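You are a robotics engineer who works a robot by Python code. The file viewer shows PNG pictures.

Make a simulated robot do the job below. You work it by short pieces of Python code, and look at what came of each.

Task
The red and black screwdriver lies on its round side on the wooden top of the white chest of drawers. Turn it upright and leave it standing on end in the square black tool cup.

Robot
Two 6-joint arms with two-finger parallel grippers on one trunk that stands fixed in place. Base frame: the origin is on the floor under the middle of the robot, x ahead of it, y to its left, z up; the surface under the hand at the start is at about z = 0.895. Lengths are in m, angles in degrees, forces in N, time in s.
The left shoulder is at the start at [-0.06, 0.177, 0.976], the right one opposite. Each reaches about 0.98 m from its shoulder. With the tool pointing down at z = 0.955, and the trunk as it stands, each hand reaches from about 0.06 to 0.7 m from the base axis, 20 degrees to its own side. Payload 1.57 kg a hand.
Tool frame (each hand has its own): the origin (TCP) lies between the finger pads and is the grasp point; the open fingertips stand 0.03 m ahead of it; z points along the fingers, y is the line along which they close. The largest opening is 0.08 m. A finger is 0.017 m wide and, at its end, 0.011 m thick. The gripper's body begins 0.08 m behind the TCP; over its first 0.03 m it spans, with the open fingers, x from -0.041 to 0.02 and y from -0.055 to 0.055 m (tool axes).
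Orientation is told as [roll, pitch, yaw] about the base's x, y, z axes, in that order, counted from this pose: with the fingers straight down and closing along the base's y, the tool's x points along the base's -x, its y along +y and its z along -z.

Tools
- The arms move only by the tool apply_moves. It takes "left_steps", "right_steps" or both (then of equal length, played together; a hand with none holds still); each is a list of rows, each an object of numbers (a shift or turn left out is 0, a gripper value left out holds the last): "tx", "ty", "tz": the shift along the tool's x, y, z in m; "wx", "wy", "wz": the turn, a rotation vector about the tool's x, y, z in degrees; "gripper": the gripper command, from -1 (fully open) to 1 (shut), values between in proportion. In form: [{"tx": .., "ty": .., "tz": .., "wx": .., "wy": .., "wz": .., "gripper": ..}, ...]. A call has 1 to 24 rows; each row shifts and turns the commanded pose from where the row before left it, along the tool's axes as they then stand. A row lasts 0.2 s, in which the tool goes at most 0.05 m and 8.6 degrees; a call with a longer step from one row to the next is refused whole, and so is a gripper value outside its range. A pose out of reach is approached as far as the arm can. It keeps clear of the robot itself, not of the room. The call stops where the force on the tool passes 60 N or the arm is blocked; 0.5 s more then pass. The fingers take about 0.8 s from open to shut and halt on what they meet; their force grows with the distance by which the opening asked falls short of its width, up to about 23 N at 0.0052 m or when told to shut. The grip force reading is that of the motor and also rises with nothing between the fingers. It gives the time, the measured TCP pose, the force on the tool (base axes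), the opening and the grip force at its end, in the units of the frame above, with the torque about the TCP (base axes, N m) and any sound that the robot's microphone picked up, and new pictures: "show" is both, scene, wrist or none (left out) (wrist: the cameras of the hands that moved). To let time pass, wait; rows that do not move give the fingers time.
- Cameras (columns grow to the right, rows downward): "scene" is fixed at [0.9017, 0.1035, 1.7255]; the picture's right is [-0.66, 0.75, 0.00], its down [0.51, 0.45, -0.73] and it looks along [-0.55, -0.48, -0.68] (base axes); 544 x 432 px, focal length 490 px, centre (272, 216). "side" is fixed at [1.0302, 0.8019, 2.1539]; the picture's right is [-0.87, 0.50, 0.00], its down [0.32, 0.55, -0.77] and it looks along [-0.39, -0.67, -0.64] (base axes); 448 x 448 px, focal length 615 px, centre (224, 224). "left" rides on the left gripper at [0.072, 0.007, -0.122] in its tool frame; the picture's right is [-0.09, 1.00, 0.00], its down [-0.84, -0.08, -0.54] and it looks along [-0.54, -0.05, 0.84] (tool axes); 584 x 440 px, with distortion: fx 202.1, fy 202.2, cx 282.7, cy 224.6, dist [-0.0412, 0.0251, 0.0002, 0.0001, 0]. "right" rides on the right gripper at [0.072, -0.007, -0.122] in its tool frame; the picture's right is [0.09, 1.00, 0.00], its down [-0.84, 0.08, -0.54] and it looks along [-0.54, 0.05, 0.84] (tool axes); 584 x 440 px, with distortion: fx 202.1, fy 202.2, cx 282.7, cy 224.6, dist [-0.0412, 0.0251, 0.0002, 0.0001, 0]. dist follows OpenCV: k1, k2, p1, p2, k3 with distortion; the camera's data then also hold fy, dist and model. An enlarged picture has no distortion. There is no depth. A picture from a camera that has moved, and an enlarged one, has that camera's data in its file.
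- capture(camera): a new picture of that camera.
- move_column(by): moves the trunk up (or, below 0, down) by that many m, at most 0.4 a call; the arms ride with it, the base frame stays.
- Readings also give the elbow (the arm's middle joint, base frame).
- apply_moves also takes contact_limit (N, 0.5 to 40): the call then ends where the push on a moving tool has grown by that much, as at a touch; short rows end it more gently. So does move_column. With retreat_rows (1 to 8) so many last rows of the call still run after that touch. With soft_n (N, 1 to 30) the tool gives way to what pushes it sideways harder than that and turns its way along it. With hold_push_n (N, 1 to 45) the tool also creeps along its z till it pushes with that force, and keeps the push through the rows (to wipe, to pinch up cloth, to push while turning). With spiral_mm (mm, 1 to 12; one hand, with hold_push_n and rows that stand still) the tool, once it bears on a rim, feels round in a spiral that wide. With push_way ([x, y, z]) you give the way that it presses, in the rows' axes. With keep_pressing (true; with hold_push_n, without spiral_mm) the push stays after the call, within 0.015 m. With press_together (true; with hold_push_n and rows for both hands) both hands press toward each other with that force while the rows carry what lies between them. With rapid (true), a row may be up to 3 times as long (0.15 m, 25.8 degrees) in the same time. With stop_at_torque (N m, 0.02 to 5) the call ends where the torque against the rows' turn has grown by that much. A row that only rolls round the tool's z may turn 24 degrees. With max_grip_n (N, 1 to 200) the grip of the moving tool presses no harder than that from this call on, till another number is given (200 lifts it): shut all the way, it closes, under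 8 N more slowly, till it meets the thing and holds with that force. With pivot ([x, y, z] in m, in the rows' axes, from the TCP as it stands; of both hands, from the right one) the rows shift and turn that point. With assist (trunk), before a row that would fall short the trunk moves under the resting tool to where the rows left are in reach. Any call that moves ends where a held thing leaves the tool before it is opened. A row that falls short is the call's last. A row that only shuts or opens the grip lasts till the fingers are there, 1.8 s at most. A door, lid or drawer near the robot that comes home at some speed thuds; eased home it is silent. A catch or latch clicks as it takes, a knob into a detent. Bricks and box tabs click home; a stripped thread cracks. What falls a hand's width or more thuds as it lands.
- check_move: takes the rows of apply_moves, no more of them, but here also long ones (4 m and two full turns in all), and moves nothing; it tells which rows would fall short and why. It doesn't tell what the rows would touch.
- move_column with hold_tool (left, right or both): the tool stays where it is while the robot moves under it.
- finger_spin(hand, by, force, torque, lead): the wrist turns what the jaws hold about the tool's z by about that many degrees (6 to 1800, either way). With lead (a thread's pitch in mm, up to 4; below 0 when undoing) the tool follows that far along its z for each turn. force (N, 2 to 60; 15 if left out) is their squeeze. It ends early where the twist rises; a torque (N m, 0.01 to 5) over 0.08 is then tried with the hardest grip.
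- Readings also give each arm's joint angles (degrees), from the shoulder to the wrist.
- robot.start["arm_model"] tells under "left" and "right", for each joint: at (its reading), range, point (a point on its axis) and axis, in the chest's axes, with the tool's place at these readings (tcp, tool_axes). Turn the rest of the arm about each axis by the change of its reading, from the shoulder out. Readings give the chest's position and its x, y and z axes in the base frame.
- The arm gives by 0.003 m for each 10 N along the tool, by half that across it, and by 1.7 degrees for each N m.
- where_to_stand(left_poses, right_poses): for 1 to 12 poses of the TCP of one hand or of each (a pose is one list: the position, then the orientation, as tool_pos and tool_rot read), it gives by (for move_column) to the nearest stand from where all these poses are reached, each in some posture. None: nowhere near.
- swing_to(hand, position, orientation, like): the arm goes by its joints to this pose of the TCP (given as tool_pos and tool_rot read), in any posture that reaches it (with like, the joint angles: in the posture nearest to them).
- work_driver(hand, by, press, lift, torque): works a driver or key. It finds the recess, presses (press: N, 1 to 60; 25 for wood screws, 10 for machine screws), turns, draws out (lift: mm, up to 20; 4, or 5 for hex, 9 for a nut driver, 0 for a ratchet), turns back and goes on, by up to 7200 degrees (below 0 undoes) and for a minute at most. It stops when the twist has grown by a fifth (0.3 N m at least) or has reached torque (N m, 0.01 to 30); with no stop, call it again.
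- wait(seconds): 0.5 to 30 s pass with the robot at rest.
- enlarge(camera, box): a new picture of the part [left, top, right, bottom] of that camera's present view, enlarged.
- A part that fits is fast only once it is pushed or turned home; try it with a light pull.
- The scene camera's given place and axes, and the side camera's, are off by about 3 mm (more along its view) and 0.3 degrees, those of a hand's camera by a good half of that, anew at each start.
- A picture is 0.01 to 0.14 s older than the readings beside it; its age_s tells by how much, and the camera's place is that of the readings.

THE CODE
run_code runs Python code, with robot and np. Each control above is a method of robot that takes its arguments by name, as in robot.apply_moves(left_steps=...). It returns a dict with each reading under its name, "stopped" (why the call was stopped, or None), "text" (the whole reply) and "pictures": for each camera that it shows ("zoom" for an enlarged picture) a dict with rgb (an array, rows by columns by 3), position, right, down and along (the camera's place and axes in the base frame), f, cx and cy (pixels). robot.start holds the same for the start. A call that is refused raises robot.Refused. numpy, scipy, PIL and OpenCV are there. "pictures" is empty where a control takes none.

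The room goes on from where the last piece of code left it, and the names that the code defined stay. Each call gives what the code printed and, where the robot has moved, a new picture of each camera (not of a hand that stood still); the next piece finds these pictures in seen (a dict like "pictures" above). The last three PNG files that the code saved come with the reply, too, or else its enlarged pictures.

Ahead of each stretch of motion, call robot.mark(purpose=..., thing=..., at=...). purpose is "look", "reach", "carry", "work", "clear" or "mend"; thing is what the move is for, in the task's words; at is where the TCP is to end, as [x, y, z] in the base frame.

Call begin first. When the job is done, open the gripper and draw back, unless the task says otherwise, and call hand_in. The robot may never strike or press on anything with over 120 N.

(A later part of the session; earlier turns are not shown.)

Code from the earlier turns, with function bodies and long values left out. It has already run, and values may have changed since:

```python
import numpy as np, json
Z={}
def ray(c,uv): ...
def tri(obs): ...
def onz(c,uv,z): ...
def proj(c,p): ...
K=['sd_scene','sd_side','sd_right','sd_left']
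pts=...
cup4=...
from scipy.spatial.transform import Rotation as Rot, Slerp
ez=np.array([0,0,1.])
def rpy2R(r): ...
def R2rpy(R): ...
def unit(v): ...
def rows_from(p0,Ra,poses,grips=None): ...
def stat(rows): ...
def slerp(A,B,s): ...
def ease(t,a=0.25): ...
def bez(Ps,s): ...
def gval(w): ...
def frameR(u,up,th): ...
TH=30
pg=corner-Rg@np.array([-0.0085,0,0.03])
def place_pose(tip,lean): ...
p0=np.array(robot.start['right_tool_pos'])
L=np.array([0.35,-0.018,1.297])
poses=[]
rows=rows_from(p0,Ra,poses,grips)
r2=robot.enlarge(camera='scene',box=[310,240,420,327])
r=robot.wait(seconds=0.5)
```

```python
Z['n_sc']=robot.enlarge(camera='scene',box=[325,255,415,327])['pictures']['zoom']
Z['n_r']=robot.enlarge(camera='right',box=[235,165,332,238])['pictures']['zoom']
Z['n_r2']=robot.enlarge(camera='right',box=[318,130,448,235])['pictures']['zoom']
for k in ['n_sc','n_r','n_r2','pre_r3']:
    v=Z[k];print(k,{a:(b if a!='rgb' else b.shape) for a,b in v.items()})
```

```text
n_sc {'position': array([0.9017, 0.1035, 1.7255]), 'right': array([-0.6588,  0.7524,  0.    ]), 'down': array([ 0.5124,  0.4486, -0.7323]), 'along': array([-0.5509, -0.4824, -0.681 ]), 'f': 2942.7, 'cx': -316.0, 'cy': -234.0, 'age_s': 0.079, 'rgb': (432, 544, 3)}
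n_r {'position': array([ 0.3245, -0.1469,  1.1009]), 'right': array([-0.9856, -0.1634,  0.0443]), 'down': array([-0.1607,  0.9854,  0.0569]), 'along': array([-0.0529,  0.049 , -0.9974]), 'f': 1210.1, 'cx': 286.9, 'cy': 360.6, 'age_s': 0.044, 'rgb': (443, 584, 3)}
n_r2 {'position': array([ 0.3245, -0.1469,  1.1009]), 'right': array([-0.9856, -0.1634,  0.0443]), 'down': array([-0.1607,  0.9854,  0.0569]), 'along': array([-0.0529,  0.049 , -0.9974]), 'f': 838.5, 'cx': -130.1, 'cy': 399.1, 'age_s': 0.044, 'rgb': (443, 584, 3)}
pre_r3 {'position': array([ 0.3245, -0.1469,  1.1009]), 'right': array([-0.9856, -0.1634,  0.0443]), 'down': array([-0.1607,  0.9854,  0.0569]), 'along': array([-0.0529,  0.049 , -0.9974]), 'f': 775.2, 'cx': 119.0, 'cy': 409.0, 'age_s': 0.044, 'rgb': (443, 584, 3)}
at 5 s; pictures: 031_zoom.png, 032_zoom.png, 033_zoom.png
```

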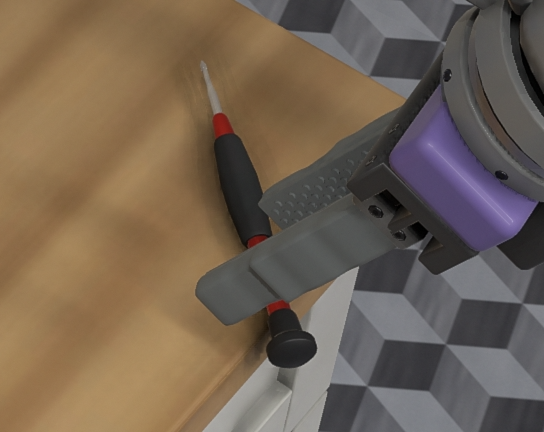

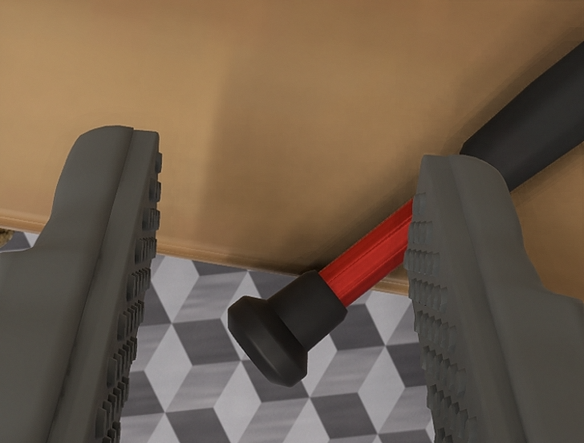

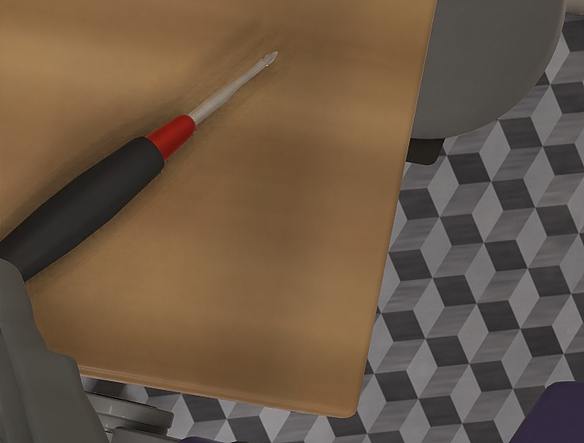

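```python
from scipy.optimize import least_squares
pcur=np.array(r['right_tool_pos']);Rcur=rpy2R(r['right_tool_rot'])
camof=lambda k:('scene' if 'sc' in k else 'side' if ('side' in k or k=='pre_sd') else 'left' if 'left' in k else 'right')
obs=[]
for n,l in pts.items():
    for k,uv in zip(K,l): obs.append(('o_'+n,k,uv,2.5 if n!='end' else 5))
for n,l in cup4.items():
    for k,uv in zip(['cup_scene','cup_side','cup_right','cup_left'],l): obs.append(('c_'+n,k,uv,2))
obs+=[('c_d','cup_scene',(111,208),2),('c_d','cup_side',(126,169),2),('c_d','cup_left',(268,329),2)]
obs+=[('n_tip','n_sc',(202,62),2),('n_tip','n_r2',(277,52),2),('n_red0','n_sc',(219,116),2.5),('n_red0','n_r2',(191,121),3),
('n_blk0','n_sc',(226,140),3),('n_blk0','n_r2',(152,153),3),('n_red1','n_sc',(280,315),4),('n_red1','n_r',(330,291),4),('n_red1','pre_sd',(242,346),4),
('n_end','n_sc',(293,351),4),('n_end','n_r',(254,349),6),('n_end','pre_sd',(236,372),4),('n_blk1','n_sc',(258,240),4),('n_blk1','pre_sd',(251,298),4),('n_blk1','pre_r3',(245,287),5)]
names=sorted({o[0] for o in obs})
def adj(c,x):
    B=np.column_stack([c['right'],c['down'],c['along']]);c2=dict(c)
    c2['position']=c['position']+B@x[:3];B2=B@Rot.from_rotvec(x[3:]).as_matrix()
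    c2['right'],c2['down'],c2['along']=B2.T;return c2
cams=['scene','side','left','right']
sig={'scene':[.003,.003,.005]+[np.radians(.3)]*3,'side':[.003,.003,.005]+[np.radians(.3)]*3,'left':[.0017]*3+[np.radians(.2)]*3,'right':[.0017]*3+[np.radians(.2)]*3}
X0=np.concatenate([np.zeros(24)]+[tri([(Z[k],uv) for m,k,uv,s in obs if m==n])[0] for n in names])
# fingertip inner corners (camera side) as known points
Rs=rpy2R(robot.start['right_tool_rot'])
known=[(pcur+Rcur@[0.0085,-0.017,0.03],'n_r',(160,131),5),(pcur+Rcur@[0.0085,0.017,0.03],'n_r',(422,155),5),
(p0+Rs@[0.0085,-0.04,0.03],'f_right',(126,74),3),(p0+Rs@[0.0085,0.04,0.03],'f_right',(416,99),3),(p0+Rs@[-0.0085,0.04,0.03],'f_right',(404,150),3),(p0+Rs@[-0.0085,-0.04,0.03],'f_right',(128,126),3),
(p0+Rs@[-0.0085,-0.04,0.03],'f_scene',(150,302),3),(p0+Rs@[0.0085,-0.04,0.03],'f_scene',(185,283),3),(p0+Rs@[-0.0085,0.04,0.03],'f_scene',(344,397),3)]
for p,k,uv,s in known: print(k,uv,proj(Z[k],p))
def res(X,useknown=True):
    cx={c:X[6*i:6*i+6] for i,c in enumerate(cams)};Pn={n:X[24+3*i:27+3*i] for i,n in enumerate(names)}
    e=[cx[c]/np.array(sig[c]) for c in cams]
    for n,k,uv,s in obs: e.append((proj(adj(Z[k],cx[camof(k)]),Pn[n])-uv)/s)
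    if useknown:
        for p,k,uv,s in known: e.append((proj(adj(Z[k],cx[camof(k)]),p)-uv)/s)
    for a in ['tip','red0','blk0','blk1','red1','end']: e.append([(Pn['o_'+a][2]-Pn['n_'+a][2])/0.001])
    return np.concatenate(e)
for uk in (False,True):
    sol=least_squares(res,X0,args=(uk,),x_scale=0.001);X=sol.x
    cov=np.linalg.inv(sol.jac.T@sol.jac);print('cost',sol.cost,len(sol.fun))
    CX={c:X[6*i:6*i+6] for i,c in enumerate(cams)};PN={n:X[24+3*i:27+3*i] for i,n in enumerate(names)}
    for c in cams: print(c,CX[c][:3],np.degrees(CX[c][3:]))
    for i,n in enumerate(names): print(n,PN[n],np.sqrt(np.diag(cov))[24+3*i:27+3*i])
```

```text
n_r (160, 131) [154.5925 137.2349]
n_r (422, 155) [407.112  158.2986]
f_right (126, 74) [127.5466  81.8309]
f_right (416, 99) [416.3556 105.9419]
f_right (404, 150) [403.3422 158.7065]
f_right (128, 126) [129.9937 137.2239]
f_scene (150, 302) [140.013  293.4261]
f_scene (185, 283) [175.817  272.2503]
f_scene (344, 397) [328.5068 385.642 ]
cost 4.827850903050846 138
scene [-0.0011 -0.0006 -0.0021] [ 0.0218 -0.1485  0.1174]
side [-0.0001 -0.0002  0.0012] [ 0.0964 -0.0746 -0.0777]
left [ 0.0005 -0.0009 -0.0008] [ 0.0952  0.0141 -0.0044]
right [0.0001 0.0007 0.0011] [-0.065  -0.082   0.0888]
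c_a [ 0.6791 -0.5203  0.9781] [0.0017 0.0019 0.0022]
c_b [ 0.6503 -0.4681  0.9786] [0.0016 0.0017 0.0021]
c_c [ 0.7008 -0.4396  0.9785] [0.0017 0.0017 0.0022]
c_d [ 0.7305 -0.4918  0.9777] [0.0018 0.0021 0.0025]
n_blk0 [ 0.2575 -0.2046  0.9015] [0.0011 0.0011 0.0026]
n_blk1 [ 0.2871 -0.1721  0.901 ] [0.0013 0.0012 0.0026]
n_end [ 0.3195 -0.1369  0.8999] [0.0013 0.0011 0.0026]
n_red0 [ 0.2497 -0.2133  0.9016] [0.0011 0.0012 0.0026]
n_red1 [ 0.3087 -0.1486  0.8999] [0.0011 0.001  0.0025]
n_tip [ 0.2324 -0.2325  0.902 ] [0.0011 0.0012 0.0026]
o_blk0 [ 0.3257 -0.2225  0.9015] [0.0009 0.0011 0.0025]
o_blk1 [ 0.3212 -0.1769  0.901 ] [0.001  0.001  0.0024]
o_end [ 0.3178 -0.1302  0.9   ] [0.0013 0.0013 0.0026]
o_red0 [ 0.3265 -0.2338  0.9016] [0.0009 0.0011 0.0025]
o_red1 [ 0.3188 -0.1463  0.9   ] [0.001  0.001  0.0024]
o_tip [ 0.329  -0.2593  0.9019] [0.0009 0.0011 0.0025]
cost 17.613452700731237 156
scene [-0.002  -0.0016 -0.0044] [ 0.0196 -0.1006  0.0928]
side [-0.0001 -0.0004 -0.0009] [ 0.1206 -0.082  -0.1005]
left [ 0.0008 -0.0007 -0.0014] [ 0.0518 -0.0065 -0.0276]
right [-0.0004  0.0013  0.    ] [-0.0895 -0.0211  0.1161]
c_a [ 0.6796 -0.5204  0.9791] [0.001  0.0014 0.0015]
c_b [ 0.6507 -0.4682  0.9796] [0.0009 0.0012 0.0014]
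c_c [ 0.7013 -0.4396  0.9796] [0.001  0.0012 0.0015]
c_d [ 0.731  -0.492   0.9786] [0.0011 0.0017 0.0019]
n_blk0 [ 0.2577 -0.2039  0.9029] [0.0009 0.0009 0.0018]
n_blk1 [ 0.2873 -0.1715  0.9025] [0.0011 0.001  0.0018]
n_end [ 0.3197 -0.1364  0.9014] [0.0009 0.0008 0.0019]
n_red0 [ 0.2499 -0.2126  0.903 ] [0.001  0.0009 0.0018]
n_red1 [ 0.3089 -0.148   0.9014] [0.0007 0.0007 0.0017]
n_tip [ 0.2326 -0.2317  0.9034] [0.001  0.0009 0.0018]
o_blk0 [ 0.3258 -0.2222  0.9028] [0.0008 0.0008 0.0015]
o_blk1 [ 0.3214 -0.1766  0.9024] [0.0008 0.0008 0.0016]
o_end [ 0.3179 -0.1299  0.9015] [0.0012 0.0012 0.0019]
o_red0 [ 0.3267 -0.2335  0.9029] [0.0008 0.0008 0.0015]
o_red1 [ 0.319  -0.1459  0.9014] [0.0008 0.0008 0.0015]
o_tip [ 0.3291 -0.2591  0.9033] [0.0008 0.0009 0.0015]
at 5 s; pictures: none, as the robot has not moved
```

```python
tip=np.array([0.2325,-0.232,0.9025]);end=np.array([0.3196,-0.1366,0.9005])
u=end-tip;u[2]=0;u=unit(u)
Rg=frameR(u,ez,TH)
corner=tip+u*0.104;corner[2]=0.8963
pg=corner-Rg@np.array([-0.0085,0,0.03]);print(pg,R2rpy(Rg))
pre=pg+ez*0.014
c_now=pcur+Rcur@np.array([-0.0085,0,0.03]);c_pre=corner+ez*0.014
N=8;poses=[]
for i in range(1,N+1):
    s=ease(i/N,0.25);Q=slerp(Rcur,Rg,s)
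    c=c_now+(c_pre-c_now)*np.array([s,s,s**2.5])
    poses.append((c-Q@np.array([-0.0085,0,0.03]),Q))
rows=rows_from(pcur,Rcur,poses);print(stat(rows))
chk=robot.check_move(right_steps=rows)['text'];print(chk)
assert 'every row' in chk
robot.mark(purpose='reach',thing='red and black screwdriver',at=[float(v) for v in pg])
r=robot.apply_moves(right_steps=rows,show='none');print(r['text']);print('aim',pre)
Z['g_r']=robot.enlarge(camera='right',box=[212,90,372,240])['pictures']['zoom']
Z['g_sc']=robot.enlarge(camera='scene',box=[325,255,415,327])['pictures']['zoom']
Z['g_sd']=robot.enlarge(camera='side',box=[240,255,315,330])['pictures']['zoom']
```

```text
[ 0.3078 -0.1496  0.9265] [ 0.    30.    47.604]
(np.float64(0.0055159976976541765), np.float64(7.899459020682776))
every row is in reach
time: 6.6
left_tool_pos: [0.3497, -0.018, 1.2974]
left_tool_rot: [0.1, 0.0, 0.0]
left_ft_force: [-0.3, -0.1, -0.4]
left_wrist_torque: [0.01, -0.02, 0.01]
left_grip_width: 0.08
left_finger_force: 0.0
left_joint angles: [-31.3, 21.6, 0.0, 28.2, -4.6, 82.4, 31.6]
left_elbow: [0.0937, 0.1108, 1.2752]
right_tool_pos: [0.3069, -0.15, 0.9413]
right_tool_rot: [-0.1, 30.2, 47.4]
right_ft_force: [-0.2, 0.6, -0.1]
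right_wrist_torque: [-0.04, -0.01, -0.01]
right_grip_width: 0.0339
right_finger_force: 0.2
right_joint angles: [-14.7, 5.4, 0.0, 112.3, -18.8, 106.9, -33.7]
right_elbow: [0.0222, -0.1704, 1.3087]
right joints allow a turn about the tool's z of: [200.0, -130.0]
trunk travel left (down, up): [-0.26, 0.068]
chest position: [-0.0897, -0.0003, 0.9817]
chest axes: [[0.9881, 0.0, -0.1538], [0.0, 1.0, 0.0], [0.1538, 0.0, 0.9881]]
aim [ 0.3078 -0.1496  0.9405]
at 7 s; pictures: scene, right, side, 036_zoom.png, 037_zoom.png, 038_zoom.png
```

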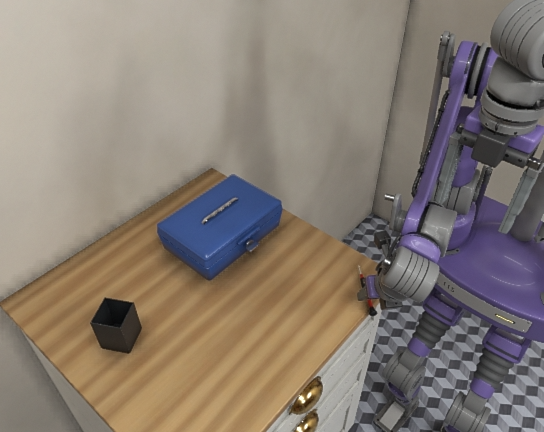

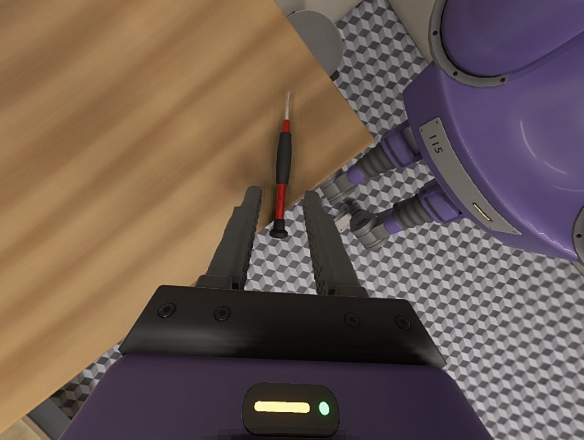

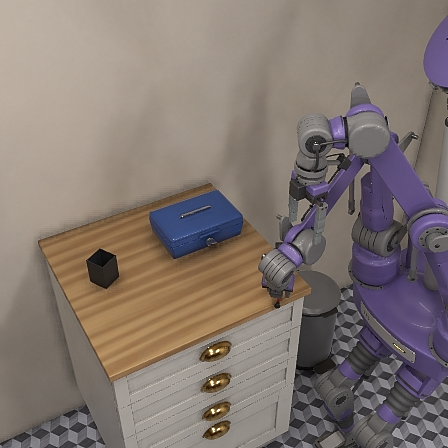

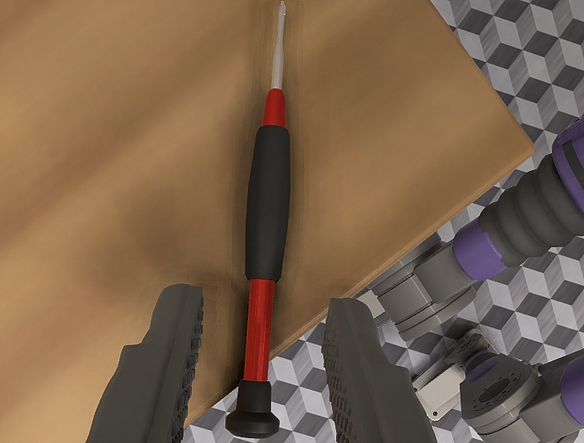

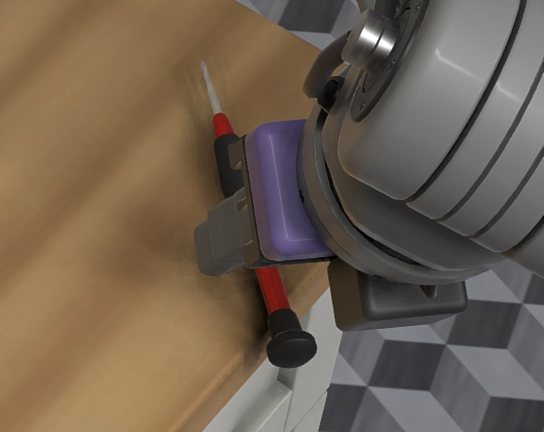

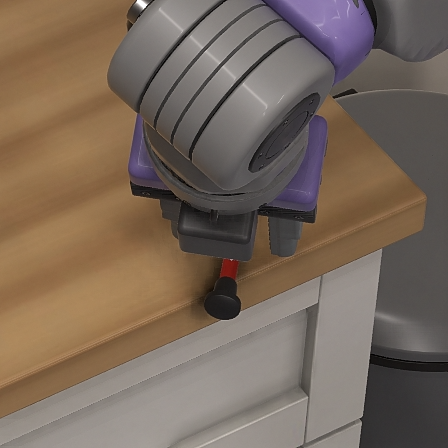

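```python
pcur=np.array(r['right_tool_pos']);Rcur=rpy2R(r['right_tool_rot'])
c=adj(Z['g_r'],CX['right'])
for n,uv,z in [('tip',(282,1),.9025),('red0',(276,91),.902),('blk0',(273,128),.902),('blk1',(263,277),.9015),('red1',(256,382),.9005),('end',(252,434),.9005)]:
    p=onz(c,uv,z);print(n,p,Rcur.T@(p-pcur), PN['n_'+n])
for y in(-0.017,0.017):
    print(proj(c,pcur+Rcur@[0.0085,y,0.03]),proj(c,pcur+Rcur@[-0.0085,y,0.03]))
print(tri([(c,(282,1)),(adj(Z['n_r2'],CX['right']),(277,52))]),tri([(c,(276,91)),(adj(Z['n_r2'],CX['right']),(191,121))]),tri([(c,(535,148)),(adj(Z['n_r2'],CX['right']),(356,419))]))
print('corner now',pcur+Rcur@[-0.0085,0,0.03])
```

```text
tip [ 0.2334 -0.2334  0.9025] [ 0.0765 -0.0022  0.0894] [ 0.2326 -0.2317  0.9034]
red0 [ 0.2509 -0.214   0.902 ] [ 0.0537 -0.0019  0.0767] [ 0.2499 -0.2126  0.903 ]
blk0 [ 0.2584 -0.2059  0.902 ] [ 0.0442 -0.002   0.0712] [ 0.2577 -0.2039  0.9029]
blk1 [ 0.2883 -0.1727  0.9015] [ 0.0053 -0.0016  0.0492] [ 0.2873 -0.1715  0.9025]
red1 [ 0.3099 -0.1487  0.9005] [-0.0231 -0.0013  0.0338] [ 0.3089 -0.148   0.9014]
end [ 0.3209 -0.1368  0.9005] [-0.0372 -0.0013  0.0256] [ 0.3197 -0.1364  0.9014]
[208.3403 287.2094] [206.2034 342.0037]
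[330.6909 297.3363] [322.051  351.0615]
(array([ 0.2491, -0.217 ,  0.9388]), [np.float64(0.7), np.float64(0.7)]) (array([ 0.2584, -0.2058,  0.9251]), [np.float64(0.7), np.float64(0.7)]) (array([ 0.167 , -0.1509,  0.8555]), [np.float64(1.1), np.float64(1.1)])
corner now [ 0.3017 -0.1557  0.9111]
at 7 s; pictures: none, as the robot has not moved
```

```python
d=np.array([0,0,0.8963-0.9111])+Rcur[:,1]*(-0.001)+u*0.0005
poses=[(pcur+d*s,Rcur) for s in (0.33,0.66,0.88,1.0)]
rows=rows_from(pcur,Rcur,poses)
r=robot.apply_moves(right_steps=rows,contact_limit=3,show='none');print(r['text'])
pcur=np.array(r['right_tool_pos']);Rcur=rpy2R(r['right_tool_rot']);print('corner now',pcur+Rcur@[-0.0085,0,0.03])
Z['g2_r']=robot.enlarge(camera='right',box=[232,165,332,240])['pictures']['zoom']
Z['g2_sc']=robot.enlarge(camera='scene',box=[325,260,415,332])['pictures']['zoom']
```

```text
time: 7.7
left_tool_pos: [0.3498, -0.018, 1.2974]
left_tool_rot: [0.1, 0.0, 0.0]
left_ft_force: [-0.2, -0.4, -0.1]
left_wrist_torque: [-0.04, 0.01, -0.02]
left_grip_width: 0.08
left_finger_force: 0.1
left_joint angles: [-31.3, 21.6, 0.0, 28.2, -4.6, 82.4, 31.6]
left_elbow: [0.0937, 0.1108, 1.2752]
right_tool_pos: [0.3087, -0.1504, 0.9266]
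right_tool_rot: [0.0, 30.2, 47.5]
right_ft_force: [-0.4, 0.2, 0.6]
right_wrist_torque: [-0.01, -0.03, 0.01]
right_grip_width: 0.0339
right_finger_force: 0.0
right_joint angles: [-14.7, 7.1, 0.0, 115.0, -18.8, 106.8, -33.9]
right_elbow: [0.0343, -0.168, 1.3065]
right joints allow a turn about the tool's z of: [200.0, -130.0]
trunk travel left (down, up): [-0.26, 0.068]
chest position: [-0.0897, -0.0003, 0.9817]
chest axes: [[0.9881, 0.0, -0.1539], [0.0, 1.0, 0.0], [0.1539, 0.0, 0.9881]]
corner now [ 0.3035 -0.1561  0.8964]
at 8 s; pictures: scene, right, side, 041_zoom.png, 042_zoom.png
```

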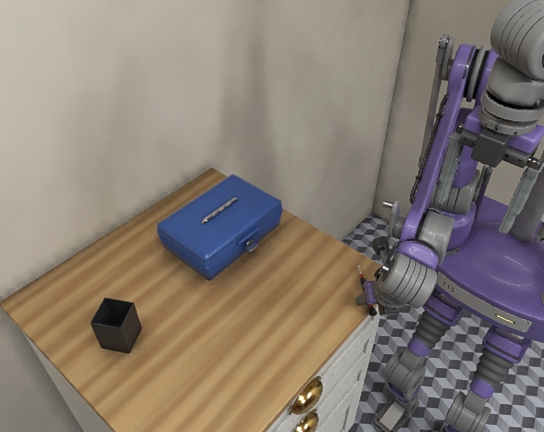

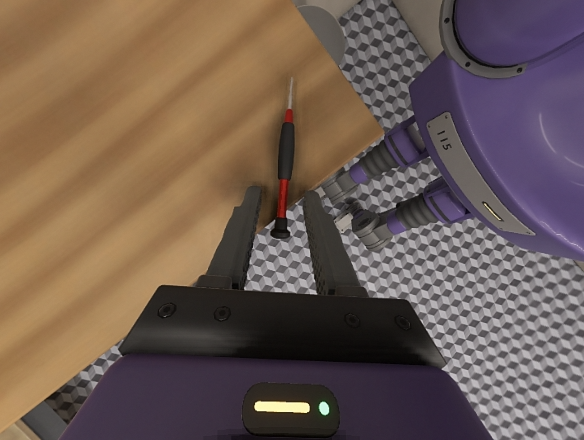

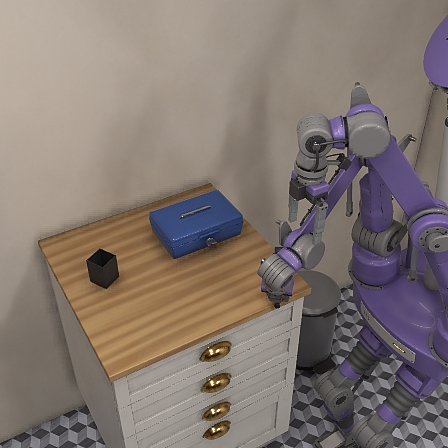

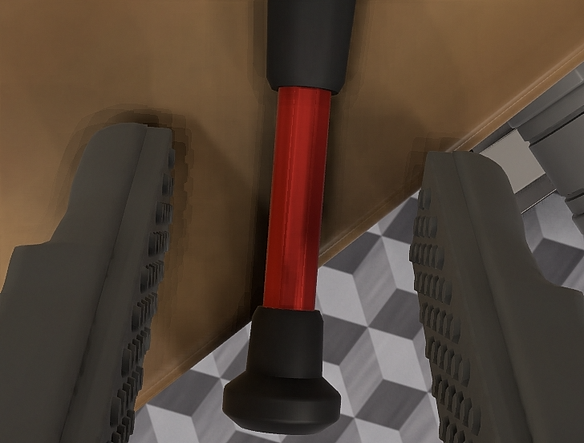

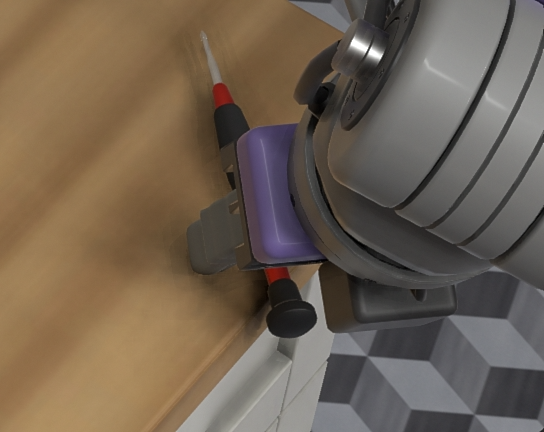

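```python
r=robot.apply_moves(right_steps=[{'gripper':1.0}],show='none');print(r['text'])
Z['h_r']=robot.enlarge(camera='right',box=[172,70,402,245])['pictures']['zoom']
Z['h_r2']=robot.enlarge(camera='right',box=[232,165,332,240])['pictures']['zoom']
```

```text
time: 8.7
left_tool_pos: [0.3497, -0.018, 1.2974]
left_tool_rot: [0.1, 0.0, 0.0]
left_ft_force: [-0.7, 0.6, -0.5]
left_mean force: [0.3, -0.01, -0.18]
left_wrist_torque: [-0.03, -0.02, 0.0]
left_grip_width: 0.08
left_finger_force: 0.1
left_joint angles: [-31.3, 21.6, 0.0, 28.2, -4.6, 82.4, 31.6]
left_elbow: [0.0937, 0.1108, 1.2752]
right_tool_pos: [0.3087, -0.1503, 0.9266]
right_tool_rot: [0.0, 30.2, 47.5]
right_ft_force: [0.3, -0.8, 0.2]
right_mean force: [0.06, 0.05, 0.15]
right_wrist_torque: [0.03, -0.02, 0.0]
right_grip_width: 0.0061
right_finger_force: 23.3
right_joint angles: [-14.7, 7.1, 0.0, 115.0, -18.8, 106.8, -33.9]
right_elbow: [0.0343, -0.168, 1.3065]
right joints allow a turn about the tool's z of: [200.0, -130.0]
trunk travel left (down, up): [-0.26, 0.068]
chest position: [-0.0897, -0.0003, 0.9817]
chest axes: [[0.9881, 0.0, -0.1538], [0.0, 1.0, 0.0], [0.1538, 0.0, 0.9881]]
at 9 s; pictures: scene, right, side, 045_zoom.png, 046_zoom.png
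```

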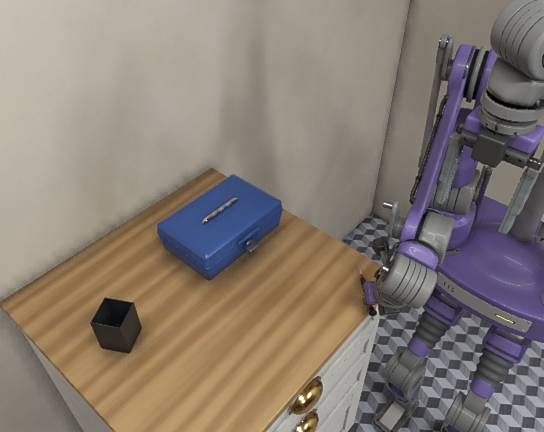

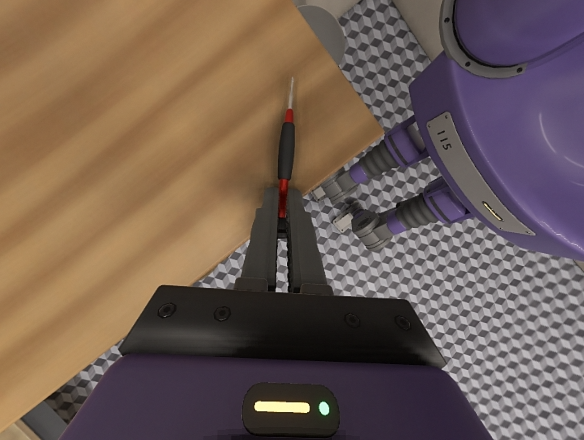

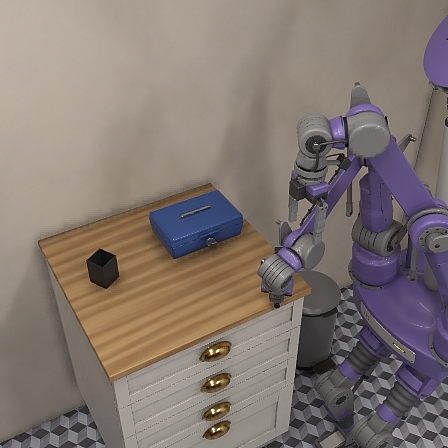

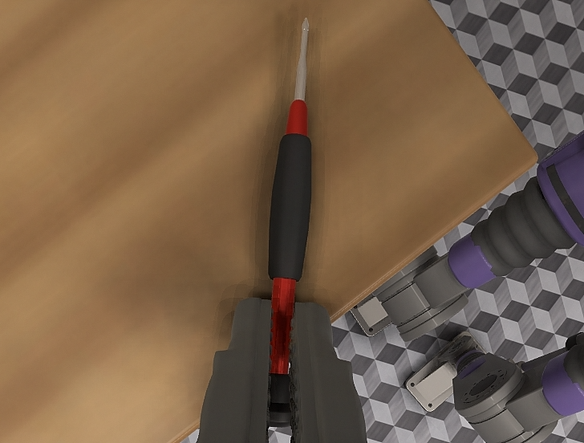

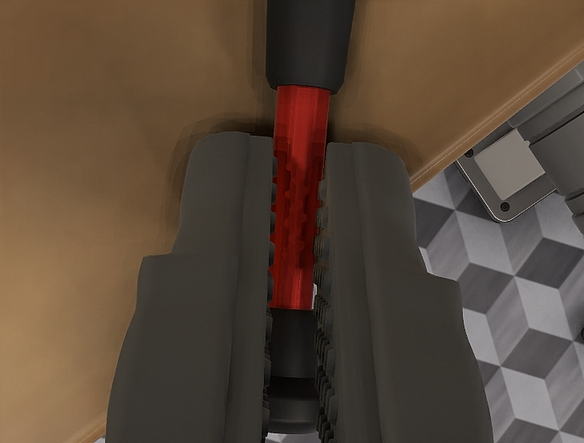

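```python
pcur=np.array(r['right_tool_pos']);Rcur=rpy2R(r['right_tool_rot'])
c=adj(Z['h_r'],CX['right'])
tip_t=Rcur.T@(onz(c,(307,17),0.9025)-pcur);b1_t=Rcur.T@(onz(c,(285,277),0.9012)-pcur);print(tip_t,b1_t,unit(b1_t-tip_t))
CUP={k:PN['c_'+k] for k in 'abcd'};cc=np.mean(list(CUP.values()),0);h=CUP['d']-CUP['b'];h[2]=0;h=unit(h);print(cc,h)
ph,Rh=place_pose(np.array([*(cc+h*0.004)[:2],1.003]),4);print(ph,R2rpy(Rh))
N=22;poses=[]
for i in range(1,N+1):
    s=ease(i/N,0.22)
    q=bez([pcur,pcur+np.array([0,0,0.085]),np.array([0.40,-0.30,1.06]),ph+np.array([-0.10,0.05,0.03]),ph],s)
    so=ease((i-2)/(N-2),0.2) if i>2 else 0
    poses.append((q,slerp(Rcur,Rh,so)))
rows=rows_from(pcur,Rcur,poses);print(stat(rows))
for q,Q in poses:
    w=q-0.22*Q[:,2];cam=q+Q@np.array([0.072,0,-0.122])
    dl=min(np.linalg.norm(w-(L+np.array([0,y,z]))) for y in(-0.05,0.05) for z in np.linspace(-0.03,0.2,10))
    print(q,'tip',q+Q@tip_t,'w',w,'cam',cam,round(dl,3))
print(robot.check_move(right_steps=rows)['text'])
```

```text
[0.0848 0.0011 0.0772] [0.0129 0.0008 0.0369] [-0.8721 -0.0047 -0.4893]
[ 0.6907 -0.48    0.9792] [ 0.9586 -0.2847  0.    ]
[ 0.6782 -0.4776  1.1165] [  0.    -56.    -16.538]
(np.float64(0.040311767532663335), np.float64(6.468838582582662))
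[ 0.3087 -0.1503  0.9286] tip [ 0.2321 -0.2322  0.9045] w [ 0.3835 -0.0687  1.1188] cam [ 0.3081 -0.151   1.0703] 0.152
[ 0.309  -0.1508  0.9347] tip [ 0.2324 -0.2327  0.9106] w [ 0.3838 -0.0692  1.1248] cam [ 0.3084 -0.1514  1.0763] 0.146
[ 0.3103 -0.1528  0.9444] tip [ 0.2334 -0.2341  0.9191] w [ 0.3834 -0.0724  1.1357] cam [ 0.308  -0.1539  1.0861] 0.136
[ 0.3138 -0.158   0.9576] tip [ 0.2362 -0.2374  0.9288] w [ 0.3816 -0.0809  1.1521] cam [ 0.3064 -0.1604  1.099 ] 0.12
[ 0.3209 -0.1683  0.9737] tip [ 0.2425 -0.2445  0.939 ] w [ 0.3797 -0.0967  1.1732] cam [ 0.3051 -0.1726  1.1144] 0.103
[ 0.3321 -0.1834  0.9903] tip [ 0.2533 -0.2548  0.9473] w [ 0.3774 -0.1189  1.1957] cam [ 0.3044 -0.1898  1.129 ] 0.092
[ 0.3466 -0.2018  1.0062] tip [ 0.2685 -0.2676  0.9541] w [ 0.3756 -0.1449  1.2167] cam [ 0.3055 -0.2099  1.1416] 0.095
[ 0.3642 -0.2229  1.0216] tip [ 0.288  -0.283   0.9605] w [ 0.3761 -0.1727  1.2355] cam [ 0.3101 -0.2319  1.1523] 0.112
[ 0.3848 -0.2461  1.0366] tip [ 0.3115 -0.3003  0.9669] w [ 0.379  -0.2017  1.252 ] cam [ 0.3181 -0.2551  1.1612] 0.138
[ 0.408  -0.2707  1.051 ] tip [ 0.3389 -0.319   0.9732] w [ 0.3841 -0.2311  1.266 ] cam [ 0.3293 -0.2788  1.1685] 0.167
[ 0.4334 -0.2962  1.0647] tip [ 0.3695 -0.3386  0.9794] w [ 0.3913 -0.2604  1.2777] cam [ 0.3436 -0.3026  1.1741] 0.197
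[ 0.4608 -0.322   1.0777] tip [ 0.4031 -0.3586  0.9856] w [ 0.4006 -0.2888  1.2867] cam [ 0.3607 -0.3258  1.1779] 0.227
[ 0.4896 -0.3475  1.0896] tip [ 0.439  -0.3786  0.9915] w [ 0.4117 -0.3159  1.293 ] cam [ 0.3804 -0.348   1.1799] 0.255
[ 0.5194 -0.3722  1.1003] tip [ 0.4768 -0.3982  0.997 ] w [ 0.4244 -0.3411  1.2962] cam [ 0.4023 -0.3687  1.1799] 0.283
[ 0.5498 -0.3958  1.1093] tip [ 0.5158 -0.4169  1.0018] w [ 0.4383 -0.364   1.2963] cam [ 0.426  -0.3875  1.1776] 0.309
[ 0.58   -0.4178  1.1163] tip [ 0.5554 -0.4344  1.0055] w [ 0.4532 -0.3841  1.2928] cam [ 0.4509 -0.4041  1.1729] 0.333
[ 0.6096 -0.4378  1.1207] tip [ 0.5948 -0.4503  1.0077] w [ 0.4686 -0.4011  1.2855] cam [ 0.4767 -0.4181  1.1654] 0.354
[ 0.6359 -0.4542  1.1221] tip [ 0.6312 -0.4632  1.0078] w [ 0.482  -0.4134  1.2739] cam [ 0.5006 -0.428   1.1546] 0.37
[ 0.6553 -0.4654  1.121 ] tip [ 0.6597 -0.4717  1.0066] w [ 0.4914 -0.4202  1.2607] cam [ 0.5191 -0.4332  1.143 ] 0.38
[ 0.6683 -0.4725  1.119 ] tip [ 0.6793 -0.4772  1.0049] w [ 0.4981 -0.4237  1.2495] cam [ 0.5323 -0.4359  1.1334] 0.386
[ 0.6758 -0.4763  1.1172] tip [ 0.6907 -0.4802  1.0035] w [ 0.5021 -0.4252  1.2421] cam [ 0.5401 -0.437   1.1272] 0.389
[ 0.6782 -0.4776  1.1165] tip [ 0.6945 -0.4812  1.003 ] w [ 0.5034 -0.4256  1.2395] cam [ 0.5427 -0.4373  1.125 ] 0.39
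every row is in reach
at 9 s; pictures: scene, side
```

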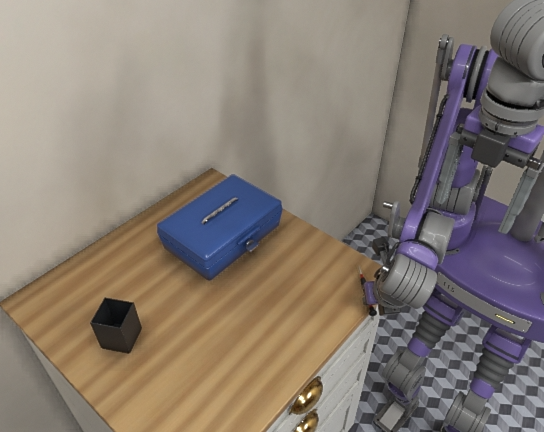

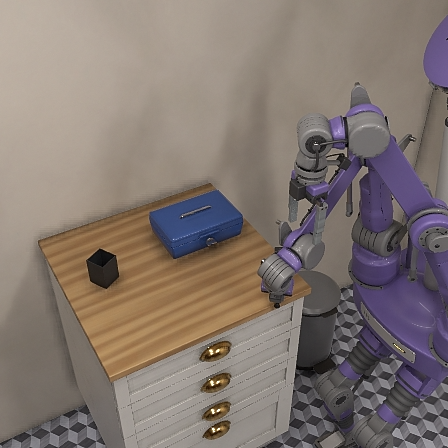

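```python
def boxd(p):
    lo=np.array([0.25,-0.60,0.89]);hi=np.array([0.505,-0.405,0.995]);return np.linalg.norm(np.maximum(0,np.maximum(lo-p,p-hi)))
poses=[]
for i in range(1,N+1):
    s=ease(i/N,0.22)
    q=bez([pcur,pcur+np.array([0,-0.005,0.06]),np.array([0.44,-0.27,0.99]),np.array([0.63,-0.36,1.17]),ph],s)
    so=ease((i-2)/(N-2),0.2) if i>2 else 0
    poses.append((q,slerp(Rcur,Rh,so)))
rows=rows_from(pcur,Rcur,poses);print(stat(rows))
for q,Q in poses:
    w=q-0.22*Q[:,2];cam=q+Q@np.array([0.072,0,-0.122])
    dl=min(np.linalg.norm(w-(L+np.array([0,y,z]))) for y in(-0.05,0.05) for z in np.linspace(-0.03,0.2,10))
    print(q,'tip',q+Q@tip_t,'w',w,round(dl,3),round(boxd(q+Q@tip_t),3),round(boxd(cam),3))
print(robot.check_move(right_steps=rows)['text'])
```

```text
(np.float64(0.04131818804491084), np.float64(6.468838582582662))
[ 0.3087 -0.1504  0.928 ] tip [ 0.2321 -0.2323  0.9039] w [ 0.3835 -0.0689  1.1182] 0.153 0.174 0.265
[ 0.3092 -0.1512  0.9322] tip [ 0.2326 -0.233   0.9081] w [ 0.3839 -0.0696  1.1223] 0.149 0.173 0.265
[ 0.311  -0.1532  0.9387] tip [ 0.2341 -0.2345  0.9135] w [ 0.384  -0.0728  1.13  ] 0.141 0.171 0.265
[ 0.3157 -0.1579  0.9473] tip [ 0.2381 -0.2373  0.9185] w [ 0.3836 -0.0808  1.1419] 0.13 0.168 0.262
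[ 0.3255 -0.1665  0.9578] tip [ 0.247  -0.2426  0.9231] w [ 0.3842 -0.0948  1.1574] 0.118 0.162 0.256
[ 0.3401 -0.1786  0.9691] tip [ 0.2613 -0.25    0.9262] w [ 0.3854 -0.1141  1.1745] 0.109 0.155 0.247
[ 0.3586 -0.1933  0.9809] tip [ 0.2805 -0.2591  0.9288] w [ 0.3876 -0.1363  1.1915] 0.109 0.146 0.237
[ 0.3806 -0.21    0.9936] tip [ 0.3043 -0.27    0.9325] w [ 0.3925 -0.1598  1.2075] 0.117 0.135 0.227
[ 0.4054 -0.2285  1.0074] tip [ 0.3322 -0.2826  0.9377] w [ 0.3996 -0.184   1.2228] 0.134 0.122 0.216
[ 0.4325 -0.2483  1.0223] tip [ 0.3634 -0.2966  0.9445] w [ 0.4086 -0.2087  1.2373] 0.155 0.108 0.207
[ 0.4614 -0.2693  1.0381] tip [ 0.3975 -0.3117  0.9528] w [ 0.4193 -0.2335  1.251 ] 0.18 0.093 0.2
[ 0.4913 -0.2912  1.0546] tip [ 0.4336 -0.3279  0.9625] w [ 0.4311 -0.2581  1.2636] 0.207 0.077 0.194
[ 0.5216 -0.3138  1.0711] tip [ 0.471 -0.345  0.973] w [ 0.4438 -0.2822  1.2745] 0.234 0.06 0.19
[ 0.5517 -0.337   1.0872] tip [ 0.5091 -0.363   0.9839] w [ 0.4566 -0.3059  1.2831] 0.261 0.042 0.186
[ 0.5807 -0.3608  1.1017] tip [ 0.5468 -0.3818  0.9942] w [ 0.4693 -0.3289  1.2887] 0.287 0.048 0.183
[ 0.608  -0.3851  1.1138] tip [ 0.5833 -0.4017  1.0031] w [ 0.4812 -0.3514  1.2904] 0.312 0.079 0.179
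[ 0.6327 -0.41    1.1222] tip [ 0.6178 -0.4225  1.0092] w [ 0.4916 -0.3733  1.287 ] 0.337 0.114 0.173
[ 0.6525 -0.4336  1.1255] tip [ 0.6478 -0.4426  1.0113] w [ 0.4986 -0.3928  1.2773] 0.357 0.144 0.163
[ 0.6654 -0.4525  1.1242] tip [ 0.6698 -0.4589  1.0098] w [ 0.5015 -0.4074  1.2639] 0.372 0.165 0.153
[ 0.6731 -0.4663  1.1208] tip [ 0.6841 -0.4711  1.0068] w [ 0.5029 -0.4176  1.2514] 0.382 0.179 0.144
[ 0.677  -0.4747  1.1177] tip [ 0.692  -0.4786  1.0041] w [ 0.5033 -0.4236  1.2426] 0.388 0.187 0.138
[ 0.6782 -0.4776  1.1165] tip [ 0.6945 -0.4812  1.003 ] w [ 0.5034 -0.4256  1.2395] 0.39 0.19 0.135
every row is in reach
at 9 s; pictures: scene, side
```

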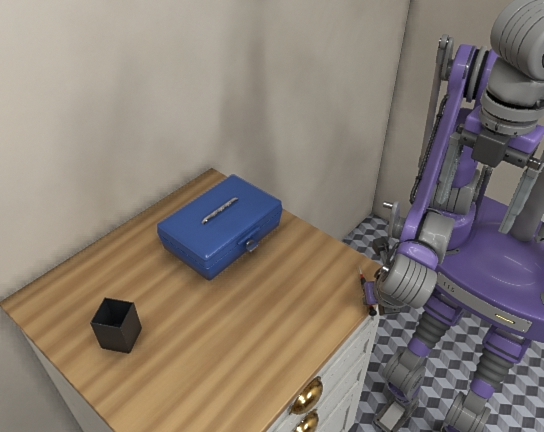

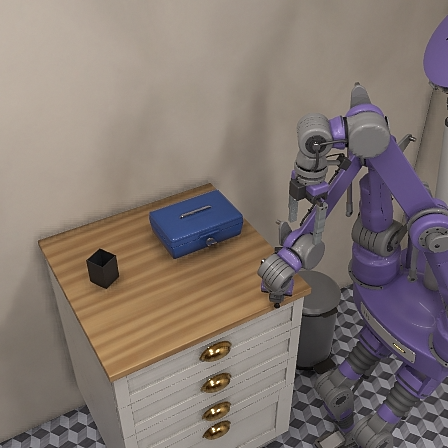

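```python
pf,Rf=place_pose(np.array([*(cc+h*0.017)[:2],0.899]),10)
robot.mark(purpose='carry',thing='red and black screwdriver',at=[float(v) for v in pf])
r=robot.apply_moves(right_steps=rows,show='none');print(r['text'])
Z['k_r']=robot.enlarge(camera='right',box=[142,20,422,232])['pictures']['zoom']
Z['k_sc']=robot.enlarge(camera='scene',box=[30,215,210,358])['pictures']['zoom']
Z['k_sd']=robot.enlarge(camera='side',box=[45,185,155,295])['pictures']['zoom']
```

```text
time: 13.4
left_tool_pos: [0.3499, -0.0181, 1.2974]
left_tool_rot: [0.1, 0.0, 0.0]
left_ft_force: [-0.3, -0.1, -0.3]
left_wrist_torque: [0.02, 0.0, 0.0]
left_grip_width: 0.08
left_finger_force: 0.0
left_joint angles: [-31.3, 21.6, 0.0, 28.2, -4.6, 82.4, 31.6]
left_elbow: [0.0937, 0.1108, 1.2752]
right_tool_pos: [0.6773, -0.4766, 1.1159]
right_tool_rot: [0.1, -56.2, -16.6]
right_ft_force: [0.0, 0.7, 0.2]
right_wrist_torque: [0.01, 0.01, -0.03]
right_grip_width: 0.0061
right_finger_force: 23.0
right_joint angles: [25.8, 27.2, 0.0, 82.5, 21.1, 27.4, -20.7]
right_elbow: [0.1283, -0.2453, 1.2557]
right joints allow a turn about the tool's z of: [190.0, -150.0]
trunk travel left (down, up): [-0.26, 0.068]
chest position: [-0.0896, -0.0004, 0.9817]
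chest axes: [[0.9881, 0.0, -0.1539], [0.0, 1.0, 0.0001], [0.1539, -0.0001, 0.9881]]
at 13 s; pictures: scene, right, side, 053_zoom.png, 054_zoom.png, 055_zoom.png
```

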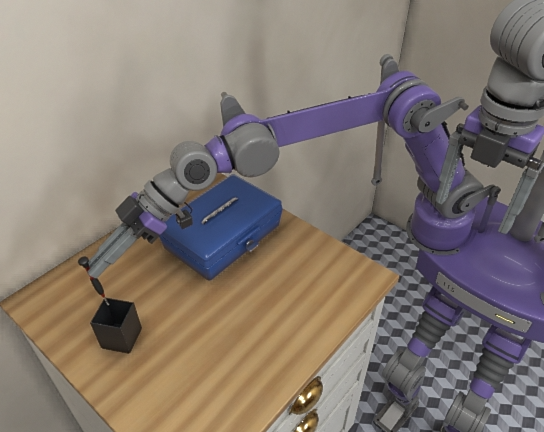

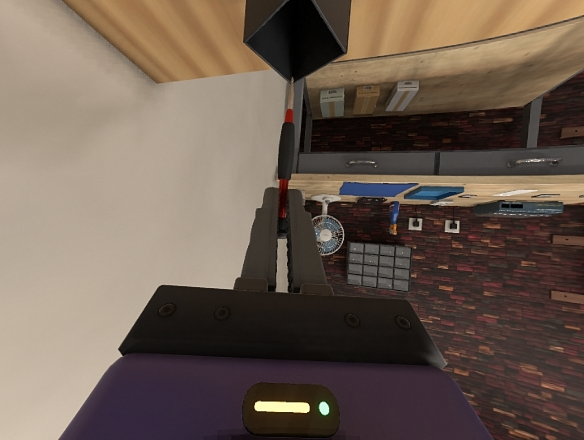

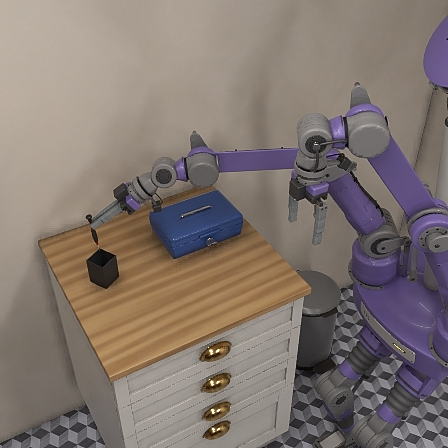

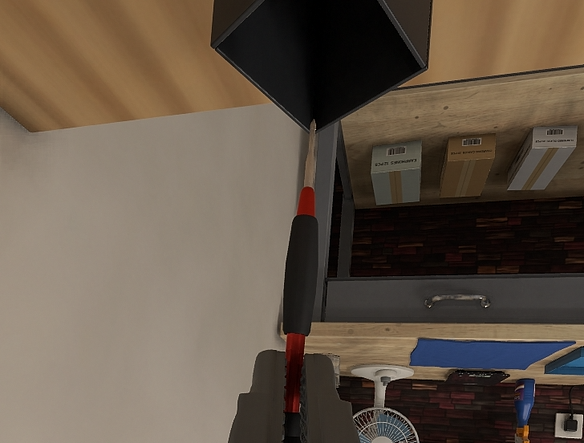

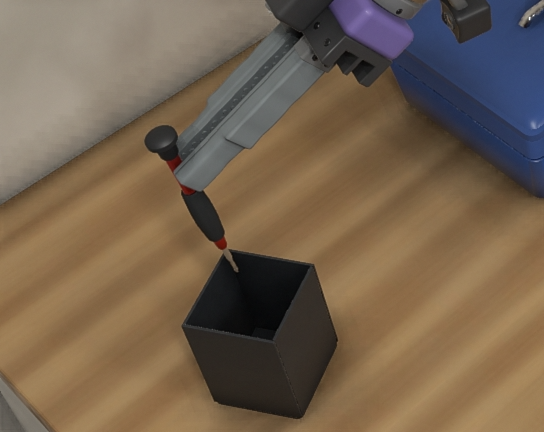

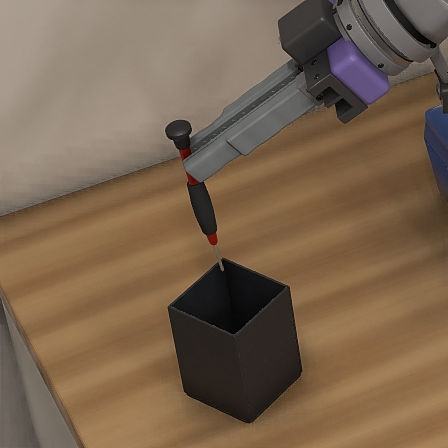

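```python
pcur=np.array(r['right_tool_pos']);Rcur=rpy2R(r['right_tool_rot'])
cr,cs,cd=adj(Z['k_r'],CX['right']),adj(Z['k_sc'],CX['scene']),adj(Z['k_sd'],CX['side'])
t,e=tri([(cr,(314,118)),(cs,(237,272)),(cd,(223,270))]);print('tip',t,np.array(e),'model',pcur+Rcur@tip_t)
en,e=tri([(cs,(160,138)),(cd,(178,127))]);print('end',en,np.array(e),np.linalg.norm(en-t),unit(en-t),np.degrees(np.arcsin(unit(en-t)@h)))
for n,l in {'a':[(211,45),(227,250),(223,258)],'c':[(428,68),(275,340),(236,336)],'d':[(311,134),(182,325),(168,306)]}.items():
    p,e=tri(list(zip([cr,cs,cd],l)));print(n,p,np.array(e),CUP[n],onz(cr,l[0],0.979))
# cup floor's far inner corner as seen in the scene camera
print(onz(adj(Z['cup_scene'],CX['scene']),(258,212),0.897),onz(adj(Z['cup_scene'],CX['scene']),(258,212),0.90),onz(adj(Z['cup_scene'],CX['scene']),(258,212),0.905))
```

```text
tip [ 0.6921 -0.4815  1.0029] [0.6 0.8 0.8] model [ 0.694  -0.4802  1.0025]
end [ 0.7044 -0.4843  1.1315] [0.6 0.6] 0.12919507032974156 [ 0.0954 -0.0213  0.9952] 5.597611475390441
a [ 0.6799 -0.5202  0.9793] [1.2 0.9 0.4] [ 0.6796 -0.5204  0.9791] [ 0.6812 -0.5217  0.979 ]
c [ 0.7013 -0.4401  0.9804] [1.1 0.5 0.8] [ 0.7013 -0.4396  0.9796] [ 0.7041 -0.4408  0.979 ]
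d [ 0.7309 -0.4921  0.9794] [0.7 0.3 0.5] [ 0.731  -0.492   0.9786] [ 0.7322 -0.4929  0.979 ]
[ 0.6805 -0.5183  0.897 ] [ 0.6813 -0.516   0.9   ] [ 0.6827 -0.5123  0.905 ]
at 13 s; pictures: none, as the robot has not moved
```

```python
tip_t=0.5*(tip_t+Rcur.T@(t-pcur))
tip0=pcur+Rcur@tip_t
tipA=np.array([*(cc+h*0.0185)[:2],0.9025])
pA,RA=place_pose(tipA,7.0)   # the measured axis leans about 1 degree more than this nominal value
N=9;poses=[]
for i in range(1,N+1):
    s=ease(i/N,0.3);Q=slerp(Rcur,RA,s);tp=tip0+(tipA-tip0)*s
    poses.append((tp-Q@tip_t,Q))
rows=rows_from(pcur,Rcur,poses);print(stat(rows))
robot.mark(purpose='carry',thing='red and black screwdriver',at=[float(v) for v in pA-ez*0.0045])
r=robot.apply_moves(right_steps=rows,show='none');print(r['stopped'],r['right_tool_pos'],r['right_tool_rot'],r['right_ft_force'])
pcur=np.array(r['right_tool_pos']);Rcur=rpy2R(r['right_tool_rot']);print('tip',pcur+Rcur@tip_t,(pcur+Rcur@tip_t-cc)@h)
if r['stopped'] is None and np.linalg.norm(r['right_ft_force'])<2.5:
    poses=[(pcur-ez*0.001*i,Rcur) for i in range(1,9)]
    r=robot.apply_moves(right_steps=rows_from(pcur,Rcur,poses),contact_limit=2,show='none');print(r['text'])
    pcur=np.array(r['right_tool_pos']);Rcur=rpy2R(r['right_tool_rot']);print('tip',pcur+Rcur@tip_t,(pcur+Rcur@tip_t-cc)@h)
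Z['m_r']=robot.enlarge(camera='right',box=[192,80,392,232])['pictures']['zoom']
Z['m_sc']=robot.enlarge(camera='scene',box=[60,272,170,359])['pictures']['zoom']
Z['m_sd']=robot.enlarge(camera='side',box=[60,222,135,297])['pictures']['zoom']
```

```text
(np.float64(0.016192521040171468), np.float64(0.5080290893496884))
None [0.6999, -0.4845, 1.0174] [0.0, -52.9, -16.4] [0.2, -0.2, 0.0]
tip [ 0.7093 -0.487   0.9035] 0.019871979598082814
time: 17.8
left_tool_pos: [0.3497, -0.0179, 1.2974]
left_tool_rot: [0.1, 0.0, 0.0]
left_ft_force: [-0.1, 0.4, -1.0]
left_wrist_torque: [0.01, -0.01, 0.01]
left_grip_width: 0.08
left_finger_force: 0.1
left_joint angles: [-31.3, 21.6, 0.0, 28.2, -4.6, 82.4, 31.6]
left_elbow: [0.0937, 0.1108, 1.2752]
right_tool_pos: [0.6979, -0.4834, 1.0126]
right_tool_rot: [-0.1, -52.9, -16.4]
right_ft_force: [-0.7, 0.0, 0.1]
right_wrist_torque: [-0.03, -0.01, 0.01]
right_grip_width: 0.0061
right_finger_force: 23.4
right_joint angles: [24.8, 35.1, 0.0, 94.4, 17.3, 30.1, -17.0]
right_elbow: [0.158, -0.2604, 1.2252]
right joints allow a turn about the tool's z of: [190.0, -150.0]
trunk travel left (down, up): [-0.26, 0.068]
chest position: [-0.0898, -0.0003, 0.9817]
chest axes: [[0.9881, 0.0, -0.1538], [0.0, 1.0, 0.0], [0.1538, 0.0, 0.9881]]
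stopped in row 8 (right hand): the force on the tool changed by as much as was asked; the commanded pose now lies on the row's line, as far along as the tool got
tip [ 0.7073 -0.486   0.8987] 0.01764218559175762
at 18 s; pictures: scene, right, side, 059_zoom.png, 060_zoom.png, 061_zoom.png
```

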